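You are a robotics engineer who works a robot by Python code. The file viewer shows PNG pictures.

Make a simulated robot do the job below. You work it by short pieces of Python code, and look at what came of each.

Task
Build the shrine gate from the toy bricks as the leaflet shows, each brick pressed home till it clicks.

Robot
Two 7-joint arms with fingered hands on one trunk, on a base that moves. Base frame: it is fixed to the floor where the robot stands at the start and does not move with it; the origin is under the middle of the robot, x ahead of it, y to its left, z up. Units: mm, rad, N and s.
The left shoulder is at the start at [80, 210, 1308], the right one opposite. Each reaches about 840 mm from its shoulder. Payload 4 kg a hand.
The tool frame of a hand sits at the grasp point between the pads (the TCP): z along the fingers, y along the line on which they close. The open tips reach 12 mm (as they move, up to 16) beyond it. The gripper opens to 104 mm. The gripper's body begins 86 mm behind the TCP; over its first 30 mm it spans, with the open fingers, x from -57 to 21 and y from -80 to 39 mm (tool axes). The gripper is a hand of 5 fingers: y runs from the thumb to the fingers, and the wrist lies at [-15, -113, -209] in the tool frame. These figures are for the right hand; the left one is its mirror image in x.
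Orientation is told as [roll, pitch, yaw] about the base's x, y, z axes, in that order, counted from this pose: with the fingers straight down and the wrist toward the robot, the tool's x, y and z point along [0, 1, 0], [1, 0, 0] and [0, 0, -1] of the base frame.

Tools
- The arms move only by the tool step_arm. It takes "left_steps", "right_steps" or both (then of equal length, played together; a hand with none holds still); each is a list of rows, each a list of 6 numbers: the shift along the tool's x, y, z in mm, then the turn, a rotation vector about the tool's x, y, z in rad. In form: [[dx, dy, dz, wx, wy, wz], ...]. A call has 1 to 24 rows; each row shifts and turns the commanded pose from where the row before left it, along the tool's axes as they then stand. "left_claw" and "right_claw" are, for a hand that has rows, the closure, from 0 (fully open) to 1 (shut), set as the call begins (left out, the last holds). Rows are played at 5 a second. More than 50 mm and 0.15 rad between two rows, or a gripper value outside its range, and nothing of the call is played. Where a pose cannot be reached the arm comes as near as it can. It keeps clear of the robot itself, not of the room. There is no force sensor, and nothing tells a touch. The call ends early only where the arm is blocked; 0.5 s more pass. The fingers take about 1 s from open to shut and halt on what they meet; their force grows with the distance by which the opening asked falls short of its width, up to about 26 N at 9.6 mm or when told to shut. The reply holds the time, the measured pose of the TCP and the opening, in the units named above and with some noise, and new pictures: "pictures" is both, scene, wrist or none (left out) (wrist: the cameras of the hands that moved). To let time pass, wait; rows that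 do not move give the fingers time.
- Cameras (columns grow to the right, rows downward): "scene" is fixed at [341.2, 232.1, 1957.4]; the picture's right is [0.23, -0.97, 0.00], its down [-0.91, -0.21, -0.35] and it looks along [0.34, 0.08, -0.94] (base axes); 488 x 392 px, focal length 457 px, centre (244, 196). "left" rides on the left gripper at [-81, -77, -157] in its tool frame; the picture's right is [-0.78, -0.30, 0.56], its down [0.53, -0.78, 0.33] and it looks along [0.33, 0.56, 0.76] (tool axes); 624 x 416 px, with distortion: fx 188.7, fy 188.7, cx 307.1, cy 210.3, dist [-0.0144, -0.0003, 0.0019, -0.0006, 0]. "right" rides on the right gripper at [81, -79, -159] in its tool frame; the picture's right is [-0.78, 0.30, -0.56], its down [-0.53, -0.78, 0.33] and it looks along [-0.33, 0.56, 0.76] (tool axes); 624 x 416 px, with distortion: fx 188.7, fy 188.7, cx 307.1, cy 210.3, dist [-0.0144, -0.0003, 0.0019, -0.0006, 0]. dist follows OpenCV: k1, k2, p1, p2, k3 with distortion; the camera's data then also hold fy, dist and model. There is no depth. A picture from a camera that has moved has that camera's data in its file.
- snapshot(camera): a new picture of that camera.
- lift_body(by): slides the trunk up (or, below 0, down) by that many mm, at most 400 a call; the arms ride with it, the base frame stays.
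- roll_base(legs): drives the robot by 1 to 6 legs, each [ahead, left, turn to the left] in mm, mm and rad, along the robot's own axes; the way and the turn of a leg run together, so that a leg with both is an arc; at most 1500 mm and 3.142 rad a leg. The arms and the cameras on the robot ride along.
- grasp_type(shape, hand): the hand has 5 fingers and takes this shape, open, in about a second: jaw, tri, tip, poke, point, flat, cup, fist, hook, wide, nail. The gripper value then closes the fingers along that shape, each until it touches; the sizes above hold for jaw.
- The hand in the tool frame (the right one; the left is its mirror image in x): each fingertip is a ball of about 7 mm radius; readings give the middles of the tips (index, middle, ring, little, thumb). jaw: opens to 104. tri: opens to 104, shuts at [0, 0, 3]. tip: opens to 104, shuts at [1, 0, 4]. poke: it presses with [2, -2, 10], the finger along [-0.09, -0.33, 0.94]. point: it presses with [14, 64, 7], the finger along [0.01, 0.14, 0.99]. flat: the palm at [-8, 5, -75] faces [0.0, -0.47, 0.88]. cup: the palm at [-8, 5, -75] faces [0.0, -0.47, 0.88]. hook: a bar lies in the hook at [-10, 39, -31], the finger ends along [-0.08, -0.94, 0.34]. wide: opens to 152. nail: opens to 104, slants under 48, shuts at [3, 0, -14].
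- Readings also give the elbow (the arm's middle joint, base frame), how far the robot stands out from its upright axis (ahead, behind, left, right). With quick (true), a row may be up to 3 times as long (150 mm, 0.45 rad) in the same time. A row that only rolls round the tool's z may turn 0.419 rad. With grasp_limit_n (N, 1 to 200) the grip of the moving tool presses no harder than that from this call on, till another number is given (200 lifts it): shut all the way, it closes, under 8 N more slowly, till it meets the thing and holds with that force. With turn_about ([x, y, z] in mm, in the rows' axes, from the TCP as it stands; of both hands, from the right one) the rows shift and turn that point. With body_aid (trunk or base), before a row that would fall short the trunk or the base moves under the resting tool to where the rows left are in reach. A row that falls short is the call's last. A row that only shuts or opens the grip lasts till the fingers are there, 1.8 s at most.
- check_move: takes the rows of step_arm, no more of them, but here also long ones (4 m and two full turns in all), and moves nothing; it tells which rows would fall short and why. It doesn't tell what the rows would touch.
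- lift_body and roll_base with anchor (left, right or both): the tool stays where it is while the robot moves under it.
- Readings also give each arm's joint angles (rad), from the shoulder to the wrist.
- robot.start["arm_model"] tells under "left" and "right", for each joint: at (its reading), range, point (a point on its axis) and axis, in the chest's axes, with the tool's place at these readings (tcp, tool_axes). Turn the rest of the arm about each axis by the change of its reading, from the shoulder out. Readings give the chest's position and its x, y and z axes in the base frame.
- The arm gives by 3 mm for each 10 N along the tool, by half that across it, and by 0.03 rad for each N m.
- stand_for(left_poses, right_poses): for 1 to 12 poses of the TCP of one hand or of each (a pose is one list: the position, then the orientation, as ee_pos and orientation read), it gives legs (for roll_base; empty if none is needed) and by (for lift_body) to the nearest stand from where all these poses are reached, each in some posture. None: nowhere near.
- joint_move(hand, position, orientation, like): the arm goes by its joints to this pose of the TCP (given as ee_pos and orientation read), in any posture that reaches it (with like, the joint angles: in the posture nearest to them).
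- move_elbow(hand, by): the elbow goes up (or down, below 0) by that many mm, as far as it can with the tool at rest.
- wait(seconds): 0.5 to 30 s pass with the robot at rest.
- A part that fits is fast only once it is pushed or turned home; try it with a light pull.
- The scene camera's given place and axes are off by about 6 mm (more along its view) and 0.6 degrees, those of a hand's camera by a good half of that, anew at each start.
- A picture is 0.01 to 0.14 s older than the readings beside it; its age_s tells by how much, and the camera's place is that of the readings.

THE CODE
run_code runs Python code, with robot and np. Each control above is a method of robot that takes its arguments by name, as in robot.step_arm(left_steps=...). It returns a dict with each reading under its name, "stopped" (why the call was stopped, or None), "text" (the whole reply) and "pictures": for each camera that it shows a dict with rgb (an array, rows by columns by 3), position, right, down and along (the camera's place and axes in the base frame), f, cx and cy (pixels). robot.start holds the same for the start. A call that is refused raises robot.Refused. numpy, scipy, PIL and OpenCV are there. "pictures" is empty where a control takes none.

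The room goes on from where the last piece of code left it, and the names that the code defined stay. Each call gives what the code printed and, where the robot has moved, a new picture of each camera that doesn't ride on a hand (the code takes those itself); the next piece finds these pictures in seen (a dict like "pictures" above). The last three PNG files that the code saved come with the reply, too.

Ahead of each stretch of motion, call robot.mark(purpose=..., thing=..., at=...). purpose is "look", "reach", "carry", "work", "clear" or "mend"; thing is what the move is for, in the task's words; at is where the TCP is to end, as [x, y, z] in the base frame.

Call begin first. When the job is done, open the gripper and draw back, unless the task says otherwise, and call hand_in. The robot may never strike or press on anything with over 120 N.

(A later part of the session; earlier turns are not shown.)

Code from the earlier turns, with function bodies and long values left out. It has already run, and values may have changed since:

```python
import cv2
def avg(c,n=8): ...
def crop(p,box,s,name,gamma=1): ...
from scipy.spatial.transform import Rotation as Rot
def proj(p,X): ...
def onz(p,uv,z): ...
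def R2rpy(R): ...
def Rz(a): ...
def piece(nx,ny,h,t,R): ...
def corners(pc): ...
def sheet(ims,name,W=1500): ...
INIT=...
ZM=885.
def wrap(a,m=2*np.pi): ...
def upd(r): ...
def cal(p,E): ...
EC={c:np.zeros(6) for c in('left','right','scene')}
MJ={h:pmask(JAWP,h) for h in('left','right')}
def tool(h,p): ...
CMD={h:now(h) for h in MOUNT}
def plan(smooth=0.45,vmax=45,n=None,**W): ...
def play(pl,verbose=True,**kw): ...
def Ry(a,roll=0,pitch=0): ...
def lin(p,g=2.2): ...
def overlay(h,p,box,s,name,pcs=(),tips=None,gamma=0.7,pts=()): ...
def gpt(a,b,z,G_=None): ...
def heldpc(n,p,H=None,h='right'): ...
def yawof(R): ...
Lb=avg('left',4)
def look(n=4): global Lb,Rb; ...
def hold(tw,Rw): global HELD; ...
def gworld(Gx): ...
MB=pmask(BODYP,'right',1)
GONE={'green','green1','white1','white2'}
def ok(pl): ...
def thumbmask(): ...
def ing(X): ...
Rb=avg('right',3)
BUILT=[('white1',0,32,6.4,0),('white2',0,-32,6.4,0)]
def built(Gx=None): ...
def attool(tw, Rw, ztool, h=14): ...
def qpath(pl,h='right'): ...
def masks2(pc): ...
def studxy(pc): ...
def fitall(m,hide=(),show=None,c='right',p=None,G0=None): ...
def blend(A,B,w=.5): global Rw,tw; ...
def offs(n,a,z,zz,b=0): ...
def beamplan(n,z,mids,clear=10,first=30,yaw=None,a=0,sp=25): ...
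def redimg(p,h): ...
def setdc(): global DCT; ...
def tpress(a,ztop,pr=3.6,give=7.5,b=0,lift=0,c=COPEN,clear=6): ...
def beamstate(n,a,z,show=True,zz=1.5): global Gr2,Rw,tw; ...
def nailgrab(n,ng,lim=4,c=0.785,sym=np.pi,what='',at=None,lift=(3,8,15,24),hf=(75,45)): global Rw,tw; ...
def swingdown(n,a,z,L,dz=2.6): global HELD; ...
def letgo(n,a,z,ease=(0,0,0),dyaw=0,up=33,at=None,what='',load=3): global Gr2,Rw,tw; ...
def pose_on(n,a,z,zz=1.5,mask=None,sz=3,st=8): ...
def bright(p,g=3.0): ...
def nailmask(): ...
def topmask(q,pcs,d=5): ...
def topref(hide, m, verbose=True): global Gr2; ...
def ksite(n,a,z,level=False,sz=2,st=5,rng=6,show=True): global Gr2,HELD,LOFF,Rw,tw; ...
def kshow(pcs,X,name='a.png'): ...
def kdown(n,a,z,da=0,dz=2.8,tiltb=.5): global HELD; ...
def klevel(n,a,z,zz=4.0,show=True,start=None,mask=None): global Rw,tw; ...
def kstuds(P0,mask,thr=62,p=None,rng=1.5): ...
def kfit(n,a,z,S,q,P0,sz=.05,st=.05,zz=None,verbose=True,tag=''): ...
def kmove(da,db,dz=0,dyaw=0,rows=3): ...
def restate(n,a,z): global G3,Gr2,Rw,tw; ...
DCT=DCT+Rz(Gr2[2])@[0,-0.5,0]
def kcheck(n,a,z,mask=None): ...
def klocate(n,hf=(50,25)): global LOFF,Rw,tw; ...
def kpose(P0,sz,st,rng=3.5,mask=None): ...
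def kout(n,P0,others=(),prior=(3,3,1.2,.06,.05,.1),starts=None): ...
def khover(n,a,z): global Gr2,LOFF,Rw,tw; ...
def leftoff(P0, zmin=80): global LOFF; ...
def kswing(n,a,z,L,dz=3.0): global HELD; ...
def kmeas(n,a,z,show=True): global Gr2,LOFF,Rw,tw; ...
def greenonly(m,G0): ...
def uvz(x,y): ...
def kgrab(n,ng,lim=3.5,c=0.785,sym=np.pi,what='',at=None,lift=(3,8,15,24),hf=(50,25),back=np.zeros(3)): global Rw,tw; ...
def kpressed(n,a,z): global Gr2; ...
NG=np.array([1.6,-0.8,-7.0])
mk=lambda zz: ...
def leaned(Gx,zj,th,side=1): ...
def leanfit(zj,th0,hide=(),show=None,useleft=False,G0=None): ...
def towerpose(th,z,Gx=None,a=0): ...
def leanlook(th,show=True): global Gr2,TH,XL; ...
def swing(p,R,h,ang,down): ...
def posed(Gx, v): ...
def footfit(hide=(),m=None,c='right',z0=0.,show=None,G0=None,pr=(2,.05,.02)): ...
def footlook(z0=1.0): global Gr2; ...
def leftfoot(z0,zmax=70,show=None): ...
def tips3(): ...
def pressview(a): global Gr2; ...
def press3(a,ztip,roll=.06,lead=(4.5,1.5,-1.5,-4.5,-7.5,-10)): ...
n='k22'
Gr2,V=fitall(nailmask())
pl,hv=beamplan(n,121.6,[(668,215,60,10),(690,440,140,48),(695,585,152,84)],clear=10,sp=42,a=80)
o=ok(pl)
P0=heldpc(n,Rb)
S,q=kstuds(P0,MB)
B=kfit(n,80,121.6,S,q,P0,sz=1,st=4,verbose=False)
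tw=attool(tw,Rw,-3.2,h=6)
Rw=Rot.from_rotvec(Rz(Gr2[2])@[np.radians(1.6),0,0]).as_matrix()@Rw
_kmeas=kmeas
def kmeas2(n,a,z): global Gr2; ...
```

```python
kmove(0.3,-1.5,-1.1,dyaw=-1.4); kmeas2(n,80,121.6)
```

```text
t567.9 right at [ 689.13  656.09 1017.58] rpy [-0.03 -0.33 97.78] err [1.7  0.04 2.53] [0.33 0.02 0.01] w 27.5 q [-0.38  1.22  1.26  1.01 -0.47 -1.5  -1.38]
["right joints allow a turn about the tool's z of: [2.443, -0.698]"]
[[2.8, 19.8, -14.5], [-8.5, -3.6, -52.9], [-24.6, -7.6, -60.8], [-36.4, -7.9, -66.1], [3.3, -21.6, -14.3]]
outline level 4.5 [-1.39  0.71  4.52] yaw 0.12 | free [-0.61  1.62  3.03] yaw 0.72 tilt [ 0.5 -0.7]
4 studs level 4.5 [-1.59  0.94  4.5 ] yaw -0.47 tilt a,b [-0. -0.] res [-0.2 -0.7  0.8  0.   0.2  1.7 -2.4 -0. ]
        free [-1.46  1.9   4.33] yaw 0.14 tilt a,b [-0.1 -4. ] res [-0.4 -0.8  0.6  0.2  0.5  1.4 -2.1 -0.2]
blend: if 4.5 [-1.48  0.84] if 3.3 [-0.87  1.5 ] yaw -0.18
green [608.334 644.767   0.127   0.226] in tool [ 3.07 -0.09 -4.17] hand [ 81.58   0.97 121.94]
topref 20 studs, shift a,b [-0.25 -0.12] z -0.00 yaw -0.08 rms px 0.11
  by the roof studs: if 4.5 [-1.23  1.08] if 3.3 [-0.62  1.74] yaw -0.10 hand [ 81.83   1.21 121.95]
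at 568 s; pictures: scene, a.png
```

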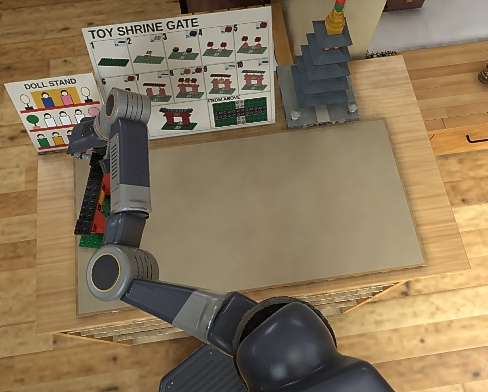

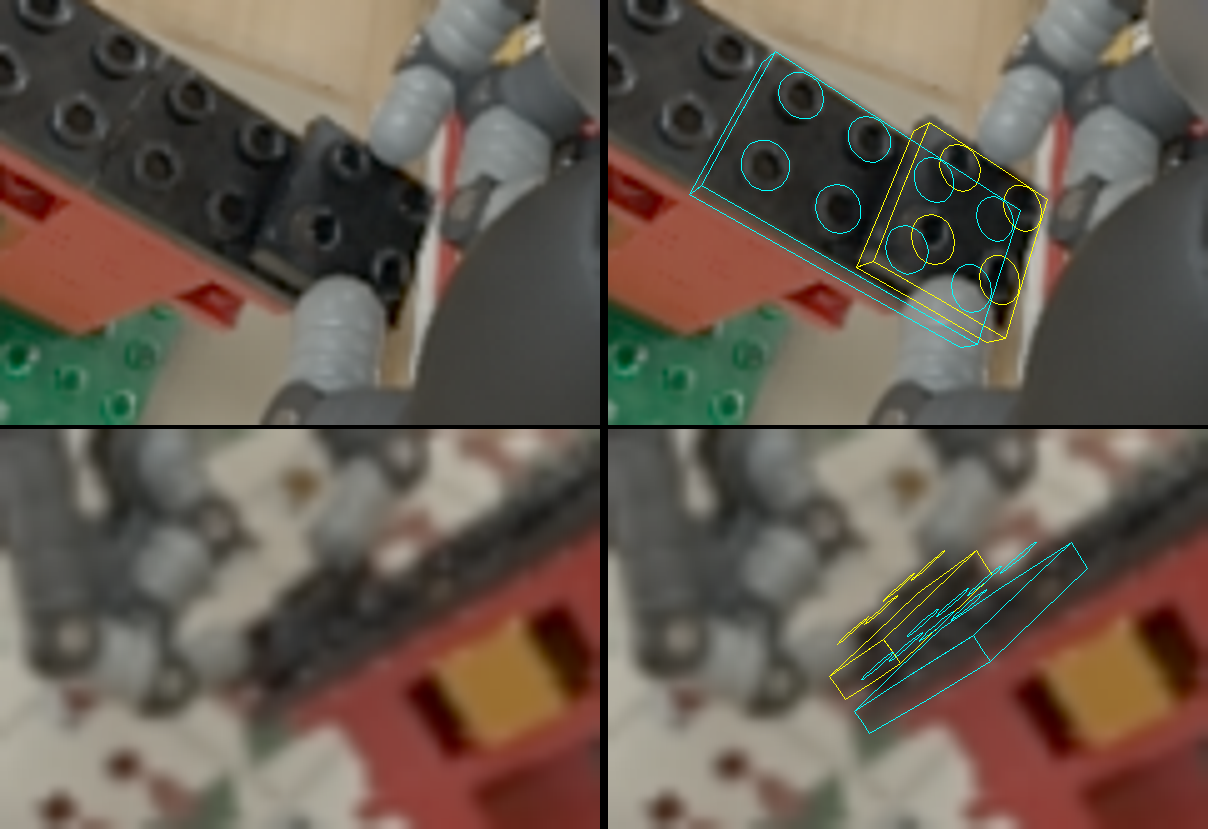

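```python
p,R=CMD['right']; e=Rz(Gr2[2])@[1.2,-0.9,0]
r=play({'right':[(p+[0,0,2.4],R),(p+e*.6+[0,0,2.8],R),(p+e+[0,0,2.4],R),(p+e+[0,0,.2],R)]}); print(r['right_fingertips']); kmeas2(n,80,121.6)
```

```text
t569.0 right at [ 690.75  655.1  1017.88] rpy [-0.05 -0.15 97.91] err [ 2.01 -0.21  2.63] [ 0.16 -0.03  0.15] w 27.2 q [-0.37  1.22  1.26  1.01 -0.47 -1.5  -1.38]
["right joints allow a turn about the tool's z of: [2.443, -0.698]"]
[[3.3, 21.7, -14.1], [-8.5, -3.6, -52.9], [-24.6, -7.6, -60.8], [-36.4, -7.9, -66.1], [3.3, -21.6, -14.3]]
outline level 4.5 [-0.09 -0.13  4.51] yaw 1.88 | free [0.74 0.9  2.79] yaw 2.29 tilt [-0.8 -1.2]
4 studs level 4.5 [-1.38 -0.06  4.5 ] yaw 3.65 tilt a,b [ 0. -0.] res [-0.3 -1.   0.3  0.2  1.1  2.1 -3.7 -0.2]
        free [-1.5   0.33  4.21] yaw 3.87 tilt a,b [ 1.9 -1.1] res [-0.4 -0.9  0.5  0.2  1.1  2.1 -3.4 -0.2]
blend: if 4.5 [-0.73 -0.09] if 3.3 [-0.12  0.57] yaw 2.76
green [608.611 644.827   0.127   0.37 ] in tool [ 3.51  0.14 -4.01] hand [ 82.78  -0.19 122.1 ]
topref 20 studs, shift a,b [-0.33  0.11] z -0.30 yaw 0.01 rms px 0.09
  by the roof studs: if 4.5 [-0.25 -0.06] if 3.3 [0.36 0.6 ] yaw 2.75 hand [ 83.11  -0.32 122.4 ]
at 569 s; pictures: scene, a.png
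```

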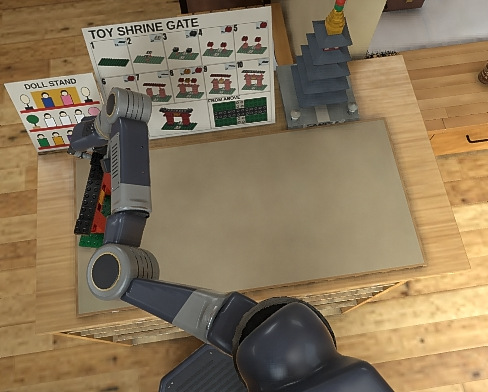

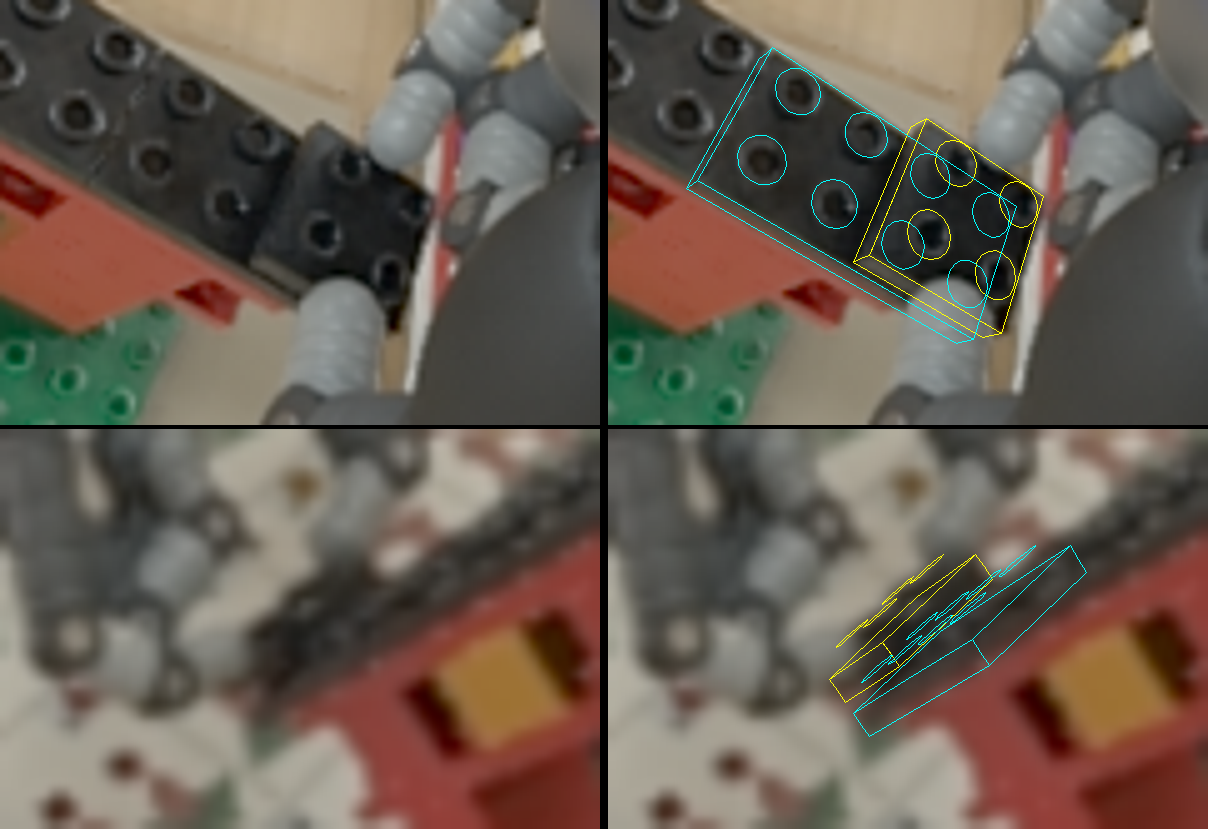

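```python
kmove(-0.25,-0.3,-1.0,dyaw=-0.7); kmeas2(n,80,121.6)
u=proj(cal(Rb,EC['right']),tw).round().astype(int); bx=(u[0]-26,u[1]-28,u[0]+24,u[1]+22); Pz=lambda zz:piece(*INIT[n][:3],gpt(80,0,ZM+Gr2[3]+121.6+zz,Gr2),Rz(Gr2[2]))
sheet([overlay('right',Rb,bx,14,None,[],gamma=.45),overlay('right',Rb,bx,14,None,[Pz(3.3)],gamma=.45)],'b.png',W=1500)
```

```text
t569.7 right at [ 691.38  654.27 1016.64] rpy [-0.14 -0.25 97.32] err [ 2.85 -0.66  2.4 ] [ 0.27 -0.11  0.26] w 27.3 q [-0.38  1.22  1.26  1.02 -0.47 -1.5  -1.37]
["right joints allow a turn about the tool's z of: [2.443, -0.698]"]
[[3.3, 21.7, -14.1], [-8.5, -3.6, -52.9], [-24.6, -7.6, -60.8], [-36.4, -7.9, -66.1], [2.9, -20.8, -15.0]]
outline level 4.5 [-0.41 -0.51  4.49] yaw 1.42 | free [0.37 0.48 3.12] yaw 1.99 tilt [ 0.4 -1. ]
3 studs level 4.5 [-1.92  0.35  4.5 ] yaw 8.87 tilt a,b [0. 0.] res [-0.1 -2.  -0.2  0.3  0.4  0.1]
        free [-2.29 -0.19  4.65] yaw 8.83 tilt a,b [1.1 2.2] res [-0.1 -2.   0.   0.1  0.1  0.2]
blend: if 4.5 [-1.17 -0.08] if 3.3 [-0.55  0.58] yaw 5.14
green [609.218 644.147   0.125  -0.371] in tool [ 3.94  0.17 -4.5 ] hand [ 82.78  -0.23 121.6 ]
topref 20 studs, shift a,b [-0.32 -0.04] z -0.24 yaw -0.05 rms px 0.09
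  by the roof studs: if 4.5 [-0.73  0.17] if 3.3 [-0.12  0.83] yaw 5.19 hand [ 83.1   -0.1  121.84]
at 570 s; pictures: scene, a.png, b.png
```

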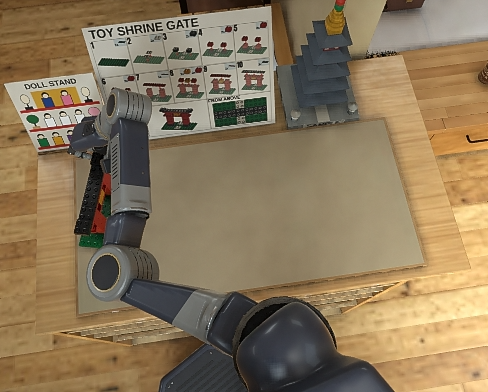

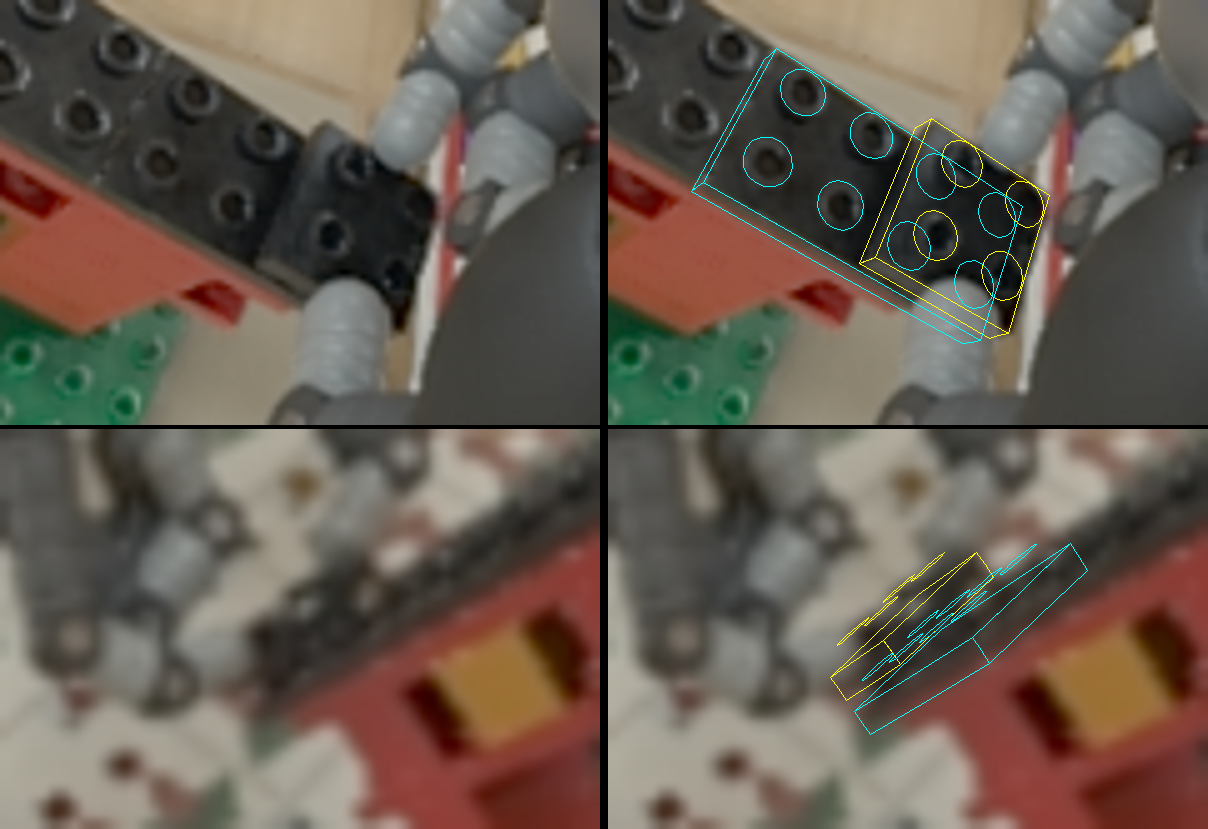

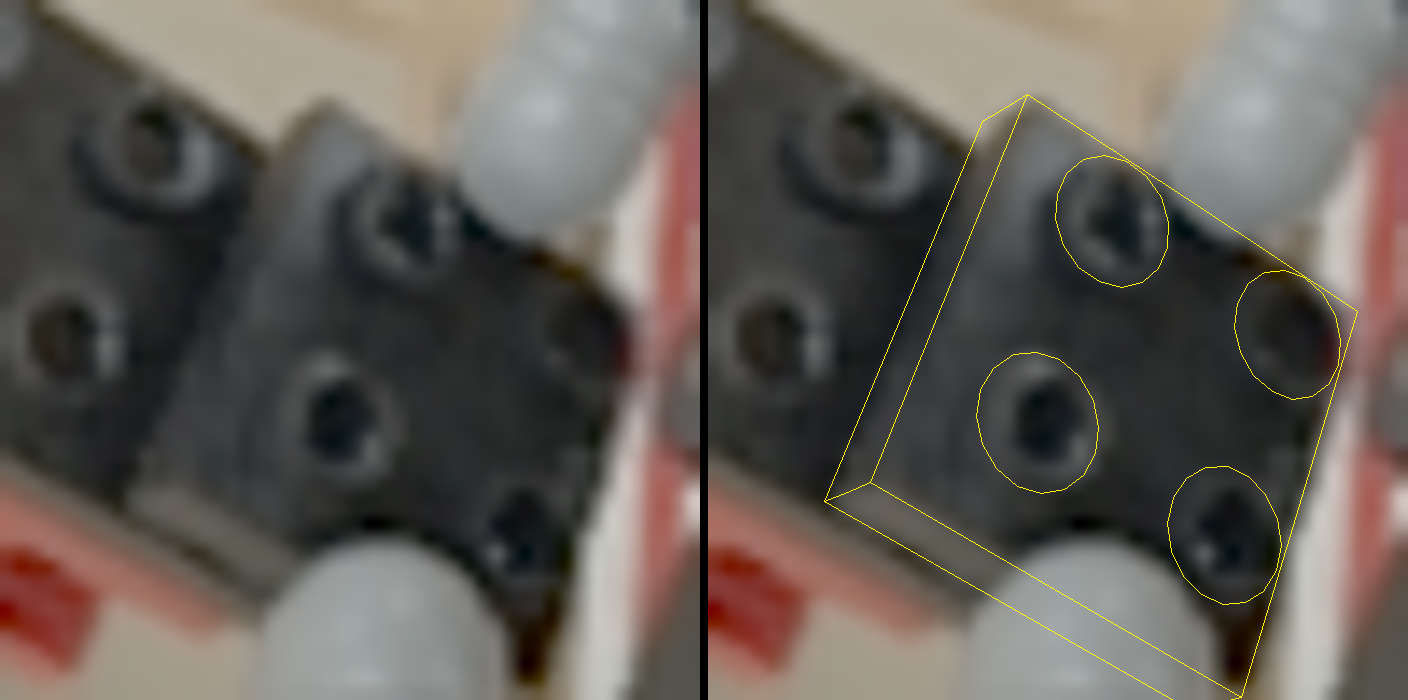

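```python
tw=gpt(80,0,ZM+Gr2[3]+121.6+3.3,Gr2); Rw=Rz(Gr2[2])
letgo(n,80,121.6,at=gpt(80,0,ZM+143,Gr2),what='press the black 2x2 plate home',up=38,load=2.8)
```

```text
t572.2 right at [ 689.38  655.63 1054.33] rpy [ 0.01 -0.19 97.32] err [0.85 0.7  2.08] [0.18 0.03 0.26] w 41.9 q [-0.38  1.28  1.22  1.04 -0.5  -1.57 -1.34]
["right joints allow a turn about the tool's z of: [2.443, -0.873]"]
[[2.6, 28.2, -13.2], [-9.3, -3.5, -47.3], [-24.7, -7.3, -55.8], [-36.0, -7.7, -62.3], [2.3, -29.4, -14.9]]
topref 20 studs, shift a,b [-0.19 -0.01] z -0.09 yaw 0.02 rms px 0.11
         outline 3.5 [ 0.26 -0.02  3.5 ] yaw -0.41 green [607.087 645.124   0.125   0.71 ]
at 573 s; pictures: scene, a.png
```

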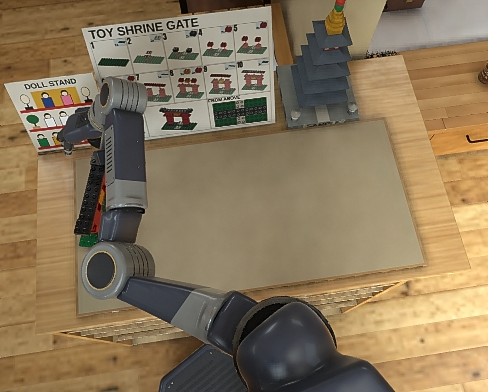

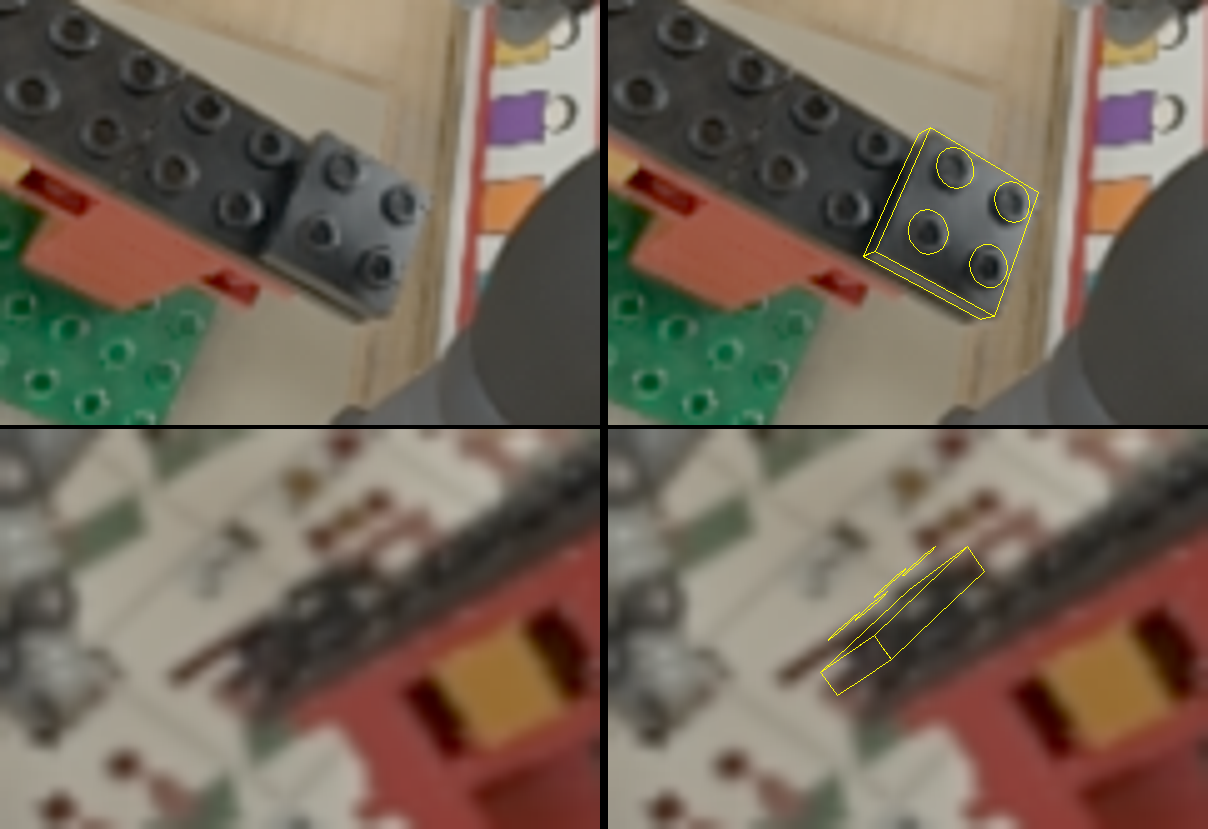

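```python
Rn=Ry(Gr2[2]+np.pi/2); p,R=CMD['right']; tg=gpt(80,0.5,ZM+Gr2[3]+154,Gr2)+DCT; print(ing(p-DCT))
r=play({'right':[(np.r_[(p+(tg-p)*f)[:2],(p+(tg-p)*g)[2]],Rn) for f,g in ((.3,0),(.6,0),(.9,.3),(1,.7),(1,1))]},right_claw=0.96,grasp_limit_n=200); print(r['right_fingertips'])
hp=piece(2,2,9,gpt(80,0,ZM+121.6,Gr2),Rz(Gr2[2])); look(12); Gr2,V=fitall(thumbmask(),[hp]); topref([hp],thumbmask()); print(Gr2.round(3),tips3())
```

```text
[ 82.97   0.18 157.88]
t574.7 right at [ 685.71  653.83 1048.64] rpy [ 0.01 -0.19 97.3 ] err [ 0.16 -1.05  0.28] [0.19 0.03 0.13] w 9.4 q [-0.39  1.27  1.24  1.06 -0.5  -1.56 -1.35]
["right joints allow a turn about the tool's z of: [2.618, -0.873]"]
[[8.7, 13.2, 3.8], [-7.8, 12.5, 4.0], [-24.7, -7.3, -55.8], [-36.0, -7.7, -62.3], [0.6, -14.2, 3.7]]
topref 20 studs, shift a,b [-0.25  0.05] z -0.26 yaw -0.02 rms px 0.10
[606.704 644.736   0.125  -0.96 ] [[ 70.79  12.39 150.44]
 [ 87.29  11.74 150.23]
 [ 78.97 -14.98 150.45]]
at 575 s; pictures: scene
```

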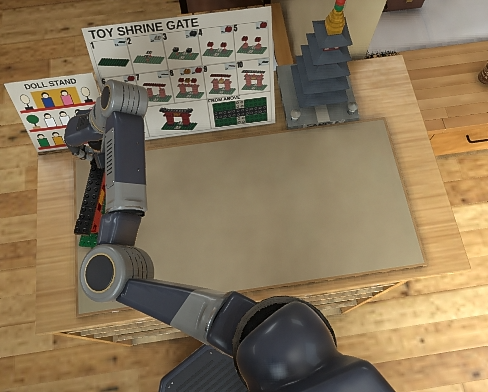

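```python
r=upd(robot.wait(seconds=0.5)); print(r['right_fingertips'],r['right_grip_width'])
look(12); Gr2,V=fitall(thumbmask(),[hp]); topref([hp],thumbmask()); print(tips3())
if r['right_grip_width']<6.5:
    press3(79.6,140.3,roll=.05,lead=(6,3.5,.5,-2.5,-5.5,-8,-10.5)); pressview(80)
```

```text
[[9.3, 9.5, 5.1], [-8.0, 9.0, 4.3], [-24.7, -7.3, -55.8], [-36.0, -7.7, -62.3], [-0.1, -11.0, 3.3]] 3.0
topref 19 studs, shift a,b [-0.09 -0.23] z 0.34 yaw -0.03 rms px 0.09
[[ 69.62   9.28 148.53]
 [ 86.92   8.85 149.32]
 [ 79.1  -11.19 150.26]]
t577.1 right at [ 687.85  653.75 1039.74] rpy [-0.34 -3.1  96.96] err [ 1.5  -2.12 11.16] [ 0.28 -0.31 -0.23] w 5.9 q [-0.39  1.24  1.26  1.07 -0.44 -1.53 -1.38]
["right joints allow a turn about the tool's z of: [2.618, -0.873]"]
[[9.2, 9.2, 3.5], [-9.0, 8.8, 4.4], [-24.7, -7.3, -55.8], [-36.0, -7.7, -62.3], [-0.8, -9.2, 2.4]]
right green [608.592 643.772   0.123   0.215] lift 0.25 +- 0.06 lean 0.21 pitch 0.04 cost 0.234
[[ 70.72   9.6  141.06]
 [ 88.92   9.23 140.25]
 [ 80.69  -8.84 141.22]]
at 577 s; pictures: scene, a.png
```

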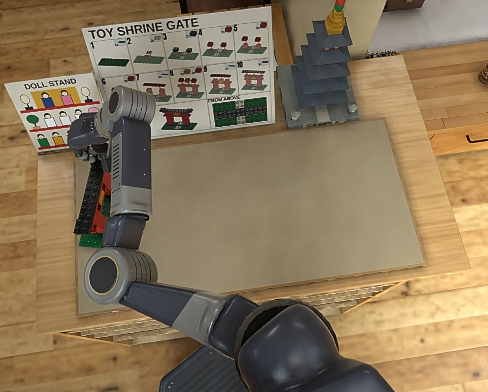

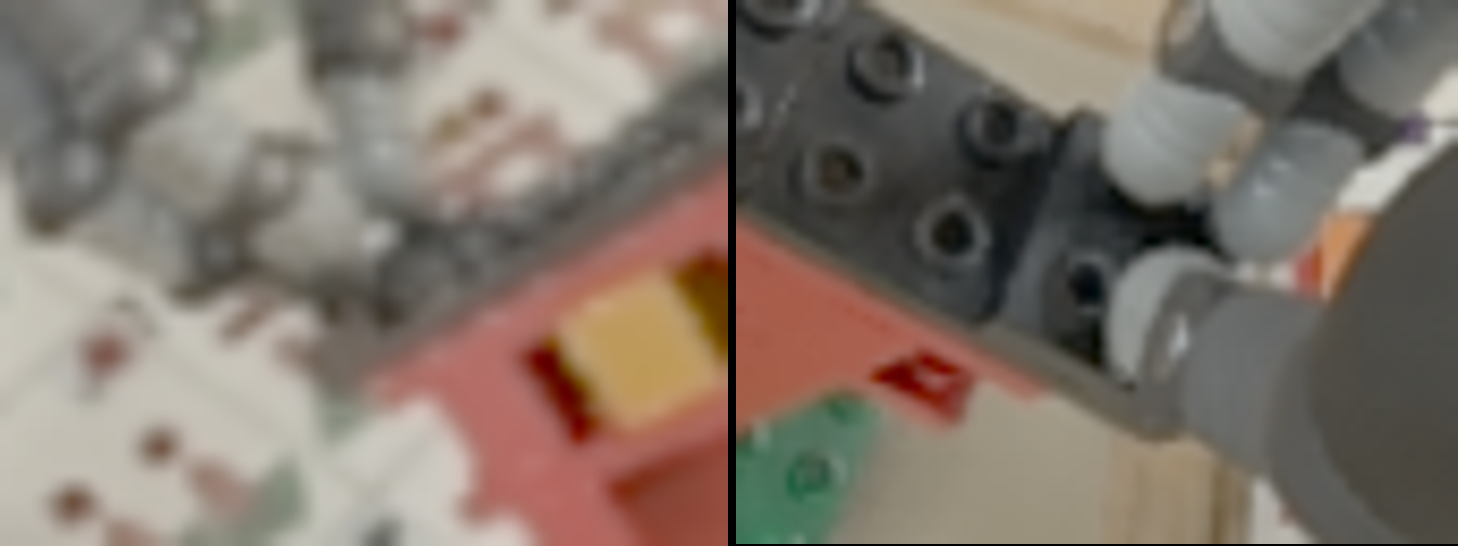

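```python
BUILT.append(('k22',80,0,121.6,0)); GONE.add('k22')
p,R=CMD['right']; robot.mark(purpose='clear',thing='shrine gate',at=[600,430,round(ZM+150)])
Ru=Ry(R2rpy(R)[2]); r=play({'right':[(p+[0,0,z],R_) for z,R_ in ((5,R),(11,R),(21,R),(34,Ru),(46,Ru))]})
look(24); m=masks2(built()[-1])[0]|thumbmask(); Gr2,V=fitall(m); print(Gr2.round(3),V.rms)
for nm,a_,z_ in(('k21',-80,121.6),('k42',0,115.2),('k22',80,121.6)): kcheck(nm,a_,z_,mask=MB)
x=footfit([],m=m,z0=0.5)
p=dict(Lb); u=proj(cal(p,EC['left']),gpt(0,0,ZM+70,Gr2)).round().astype(int); box=(u[0]-65,u[1]-65,u[0]+75,u[1]+60)
overlay('left',p,box,8.5,'b.png',[],gamma=.5)
u=proj(cal(Rb,EC['right']),built()[-1]['t']).round().astype(int); bx=(u[0]-30,u[1]-28,u[0]+22,u[1]+22)
sheet([overlay('right',Rb,bx,13,None,[],gamma=.45),overlay('right',Rb,bx,13,None,[built()[-1]],gamma=.45)],'a.png',W=1500)
```

```text
t578.5 right at [ 687.25  655.67 1075.48] rpy [-0.09 -0.33 97.16] err [ 0.9 -0.2  0.9] [ 0.34 -0.05 -0.01] w 3.6 q [-0.39  1.31  1.22  1.06 -0.53 -1.6  -1.32]
["right joints allow a turn about the tool's z of: [2.618, -0.873]"]
[607.069 644.254   0.124  -0.127] 3.2610627287410283
k21 proud 0.41 4 studs, rest [ 0.1  0.1  0.2 -0.2 -0.   0.   0.1 -0.1]
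   free [-0.27 -0.29  0.01] yaw 0.47 tilt a,b [0.4 1.9] res [ 0.   0.1 -0.  -0.1 -0.  -0.1  0.   0.1]
k42 proud -0.35 8 studs, rest [ 0.2  0.1  0.3 -0.1  0.3  0.1  0.  -0.1 -0.2 -0.  -0.2 -0.  -0.1  0.2 -0.  -0.1]
   free [ 0.16 -0.71  0.66] yaw -0.12 tilt a,b [-1.   1.8] res [-0.   0.   0.1 -0.   0.2  0.  -0.1 -0.  -0.2 -0.1 -0.2  0.   0.1  0.1  0.1 -0.1]
k22 studs not seen
right green [606.919 644.154   0.126  -1.047] lift 0.58 +- 0.09 lean 0.15 pitch 0.10 cost 0.229
at 579 s; pictures: scene, b.png, a.png
```

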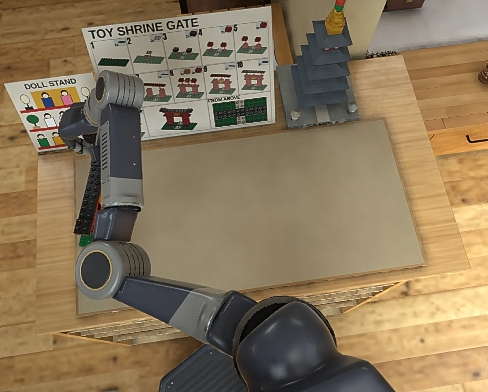

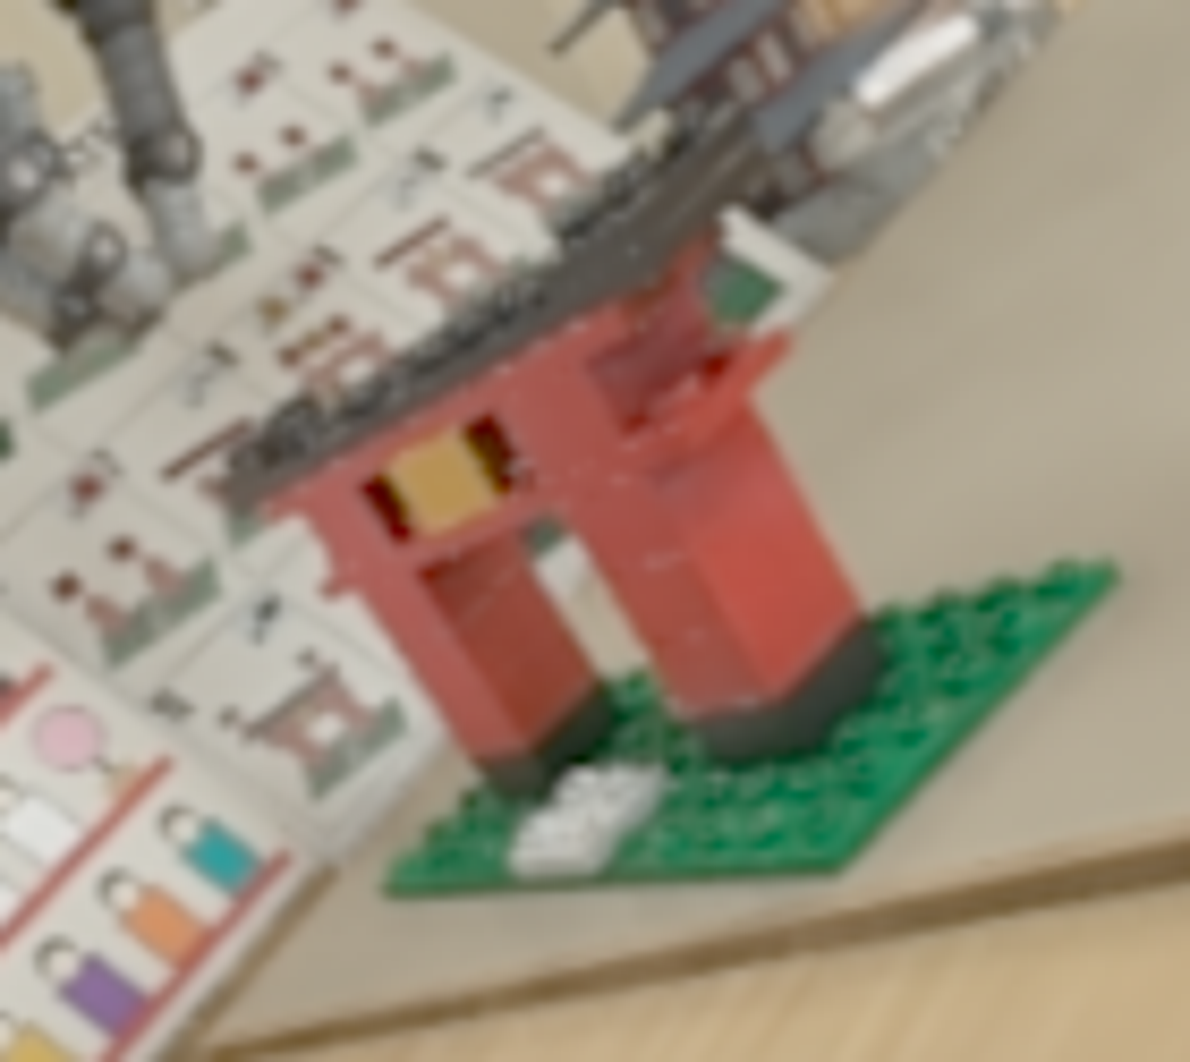

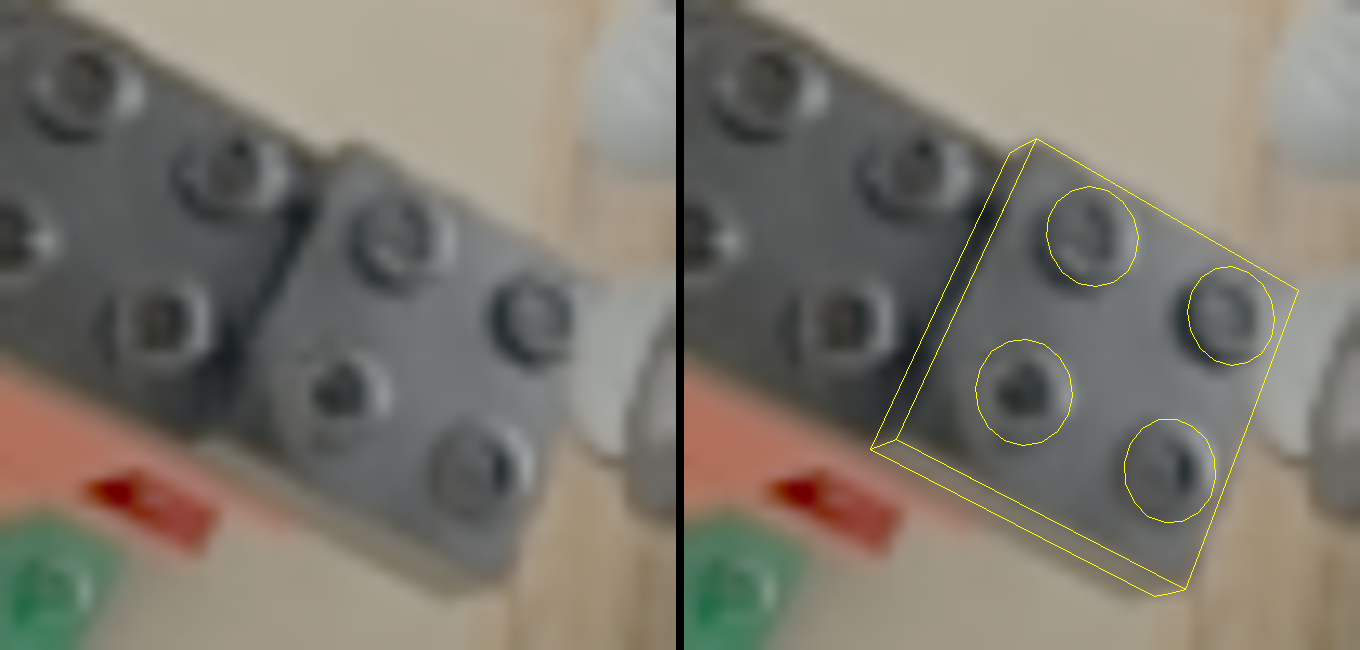

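```python
p,R=CMD['right']
pl=plan(right=[(np.array([672,560,ZM+178]),Ry(np.radians(88))),(np.array([640,440,ZM+95]),Ry(np.radians(76)),30)]); o=ok(pl); print(o,len(pl['right'])); qpath(pl)
robot.mark(purpose='clear',thing='shrine gate',at=[640,440,round(ZM+95)])
if o.startswith('every'):
    r=play(pl,right_claw=0.0); look(30)
    Gr2,V=fitall(MB|masks2(built()[-1])[0]); print(Gr2.round(3),V.rms)
    q=cal(Rb,EC['right']); U=np.array([proj(q,c) for pc in built()+[gworld(Gr2)] for c in corners(pc)]); lo=np.floor(U.min(0)-8).astype(int); hi=np.ceil(U.max(0)+8).astype(int); print(lo,hi)
    overlay('right',Rb,(*lo,*hi),min(1250/(hi[0]-lo[0]),1100/(hi[1]-lo[1])),'a.png',[],gamma=.5)
    sc=avg('scene',16); crop(sc,(0,0,488,392),2.5,'b.png')
```

```text
every row is in reach 10
min q2 1.33  min margin 0.42  max err 0.0 [-0.59  1.33  1.84  1.91 -0.62 -1.58 -1.86]
t580.8 right at [639.68 441.35 990.75] rpy [-0.06 -0.13 76.08] err [-0.32  1.35  0.34] [ 0.11 -0.09  0.08] w 95.6 q [-0.64  0.96  1.59  1.91 -0.32 -1.76 -1.53]
["right joints allow a turn about the tool's z of: [4.189, -1.571]"]
green search: cost 0.53 -> 0.53
[606.861 644.915   0.131   1.567] 3.2915541591250177
[199  16] [372 189]
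at 601 s; pictures: scene, a.png, b.png
```

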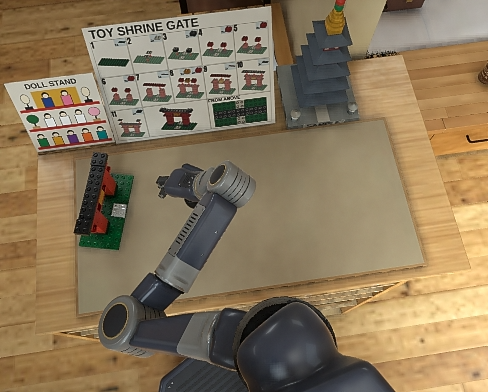

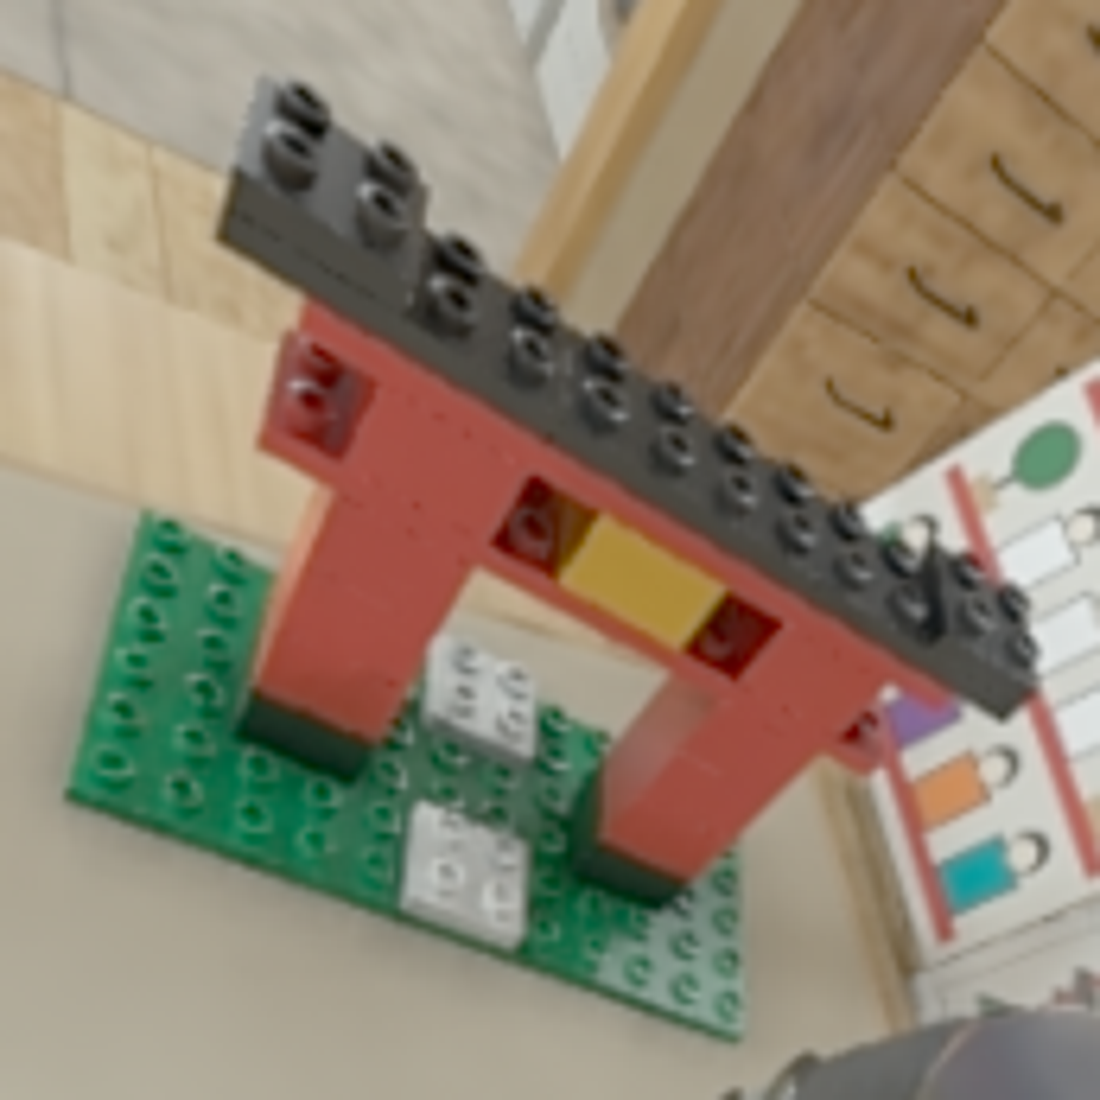

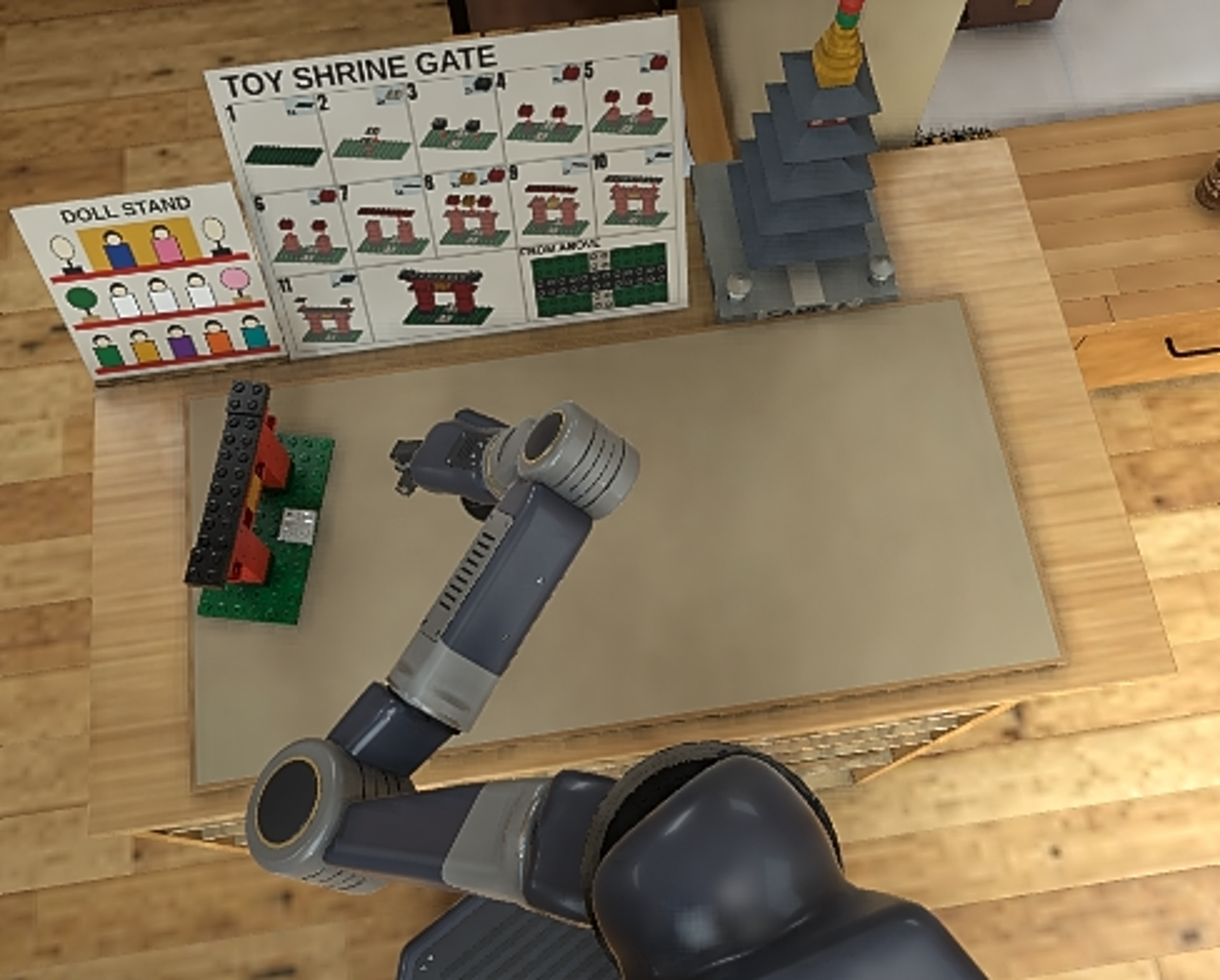

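```python
look(40); m=MB|masks2(built()[-1])[0]; x=footfit([],m=m,z0=0.3,G0=np.r_[Gr2[:3],0]); Gx=x[:4]; Bp=posed(Gx,x[4:]); names=[b[0] for b in BUILT]
q=cal(lin(Rb,1.3),EC['right']); g=cal(Rb,EC['right'])['rgb'].mean(2).astype(np.float32)
def prof(nm,s0,s1,side=-16):
    pc=Bp[names.index(nm)]; e=Rz(Gx[2]); zs=np.arange(-8,9.1,1.0); out=[]
    for z in zs:
        P=np.array([pc['t']+e@[s,side,z] for s in np.linspace(s0,s1,25)]); uv=proj(q,P).astype(np.float32); out.append(cv2.remap(g,uv[None,:,0],uv[None,:,1],cv2.INTER_CUBIC).mean())
    print(nm.ljust(6),np.round(out).astype(int))
print('z     ',np.arange(-8,10))
prof('k21',-13,-2); prof('k21',2,13); prof('k22',-13,13); prof('beam2',-60,-36); prof('red7',-12,12); prof('red6',-12,12); prof('blkB2',-12,12); prof('blkB1',-12,12)
ims=[]
for nm,k in (('k21',24),('k22',20),('blkB2',20),('blkB1',20)):
    pc=Bp[names.index(nm)]; u=proj(q,pc['t']+[0,-10,3]).round().astype(int); bx=(u[0]-k,u[1]-k,u[0]+k,u[1]+k)
    ims+=[overlay('right',Rb,bx,180/k,None,[],gamma=.45),overlay('right',Rb,bx,180/k,None,[pc],gamma=.45)]
sheet(ims,'a.png',W=1480)
Gr2=Gx; Gl,V=fitall(MJ['left'],[],c='left',p=Lb); LOFF=np.r_[Gr2[:2]-Gl[:2],Gr2[3]-Gl[3]]; leftfoot(1.5)
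```

```text
right green [606.858 645.275   0.13    0.63 ] lift 0.44 +- 0.06 lean 0.44 pitch -0.03 cost 0.387
z      [-8 -7 -6 -5 -4 -3 -2 -1  0  1  2  3  4  5  6  7  8  9]
k21    [112 108  65  23  18  22  22  22  18  19  21  21  21  21  23  28  26  23]
k21    [53 49 34 22 21 22 22 21 17 18 21 21 21 21 22 22 19 17]
k22    [92 90 71 42 23 19 22 22 22 22 23 23 22 24 29 33 32 30]
beam2  [51 51 51 51 51 51 51 50 49 50 51 51 51 51 46 31 22 21]
red7   [50 49 49 50 50 50 50 50 49 50 51 51 51 51 51 51 51 51]
red6   [50 50 50 50 50 50 50 50 50 50 50 50 50 50 50 50 50 50]
blkB2  [24 22 20 18 18 19 19 19 15  9  5  2  2  3  3  4  4  5]
blkB1  [19 18 18 17 16 16 16 15 12  8  5  3  2  3  3  4  5  5]
left: shift [-0.15  0.01] lift 0.22 +- 0.11 cost 0.161
at 622 s; pictures: a.png
```

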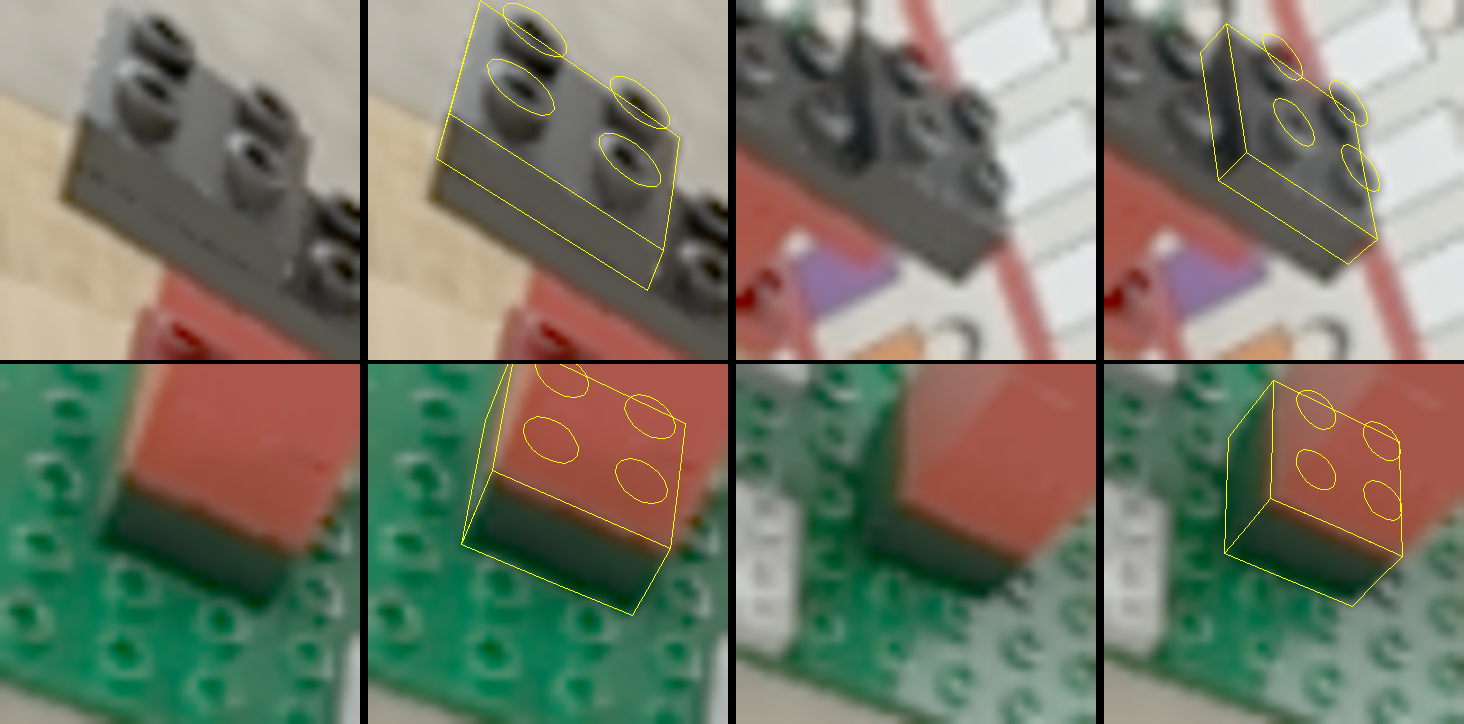

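```python
from PIL import Image
for cam in ['scene','left','right']:
    r=robot.snapshot(camera=cam)
    p=r['pictures'][cam]
    im=Image.fromarray(p['rgb'])
    im=im.resize((im.width*2,im.height*2),Image.LANCZOS)
    im.save(f'fin_{cam}.png')
print(r['text'])
```

```text
taken
at 626 s; pictures: fin_scene.png, fin_left.png, fin_right.png
```

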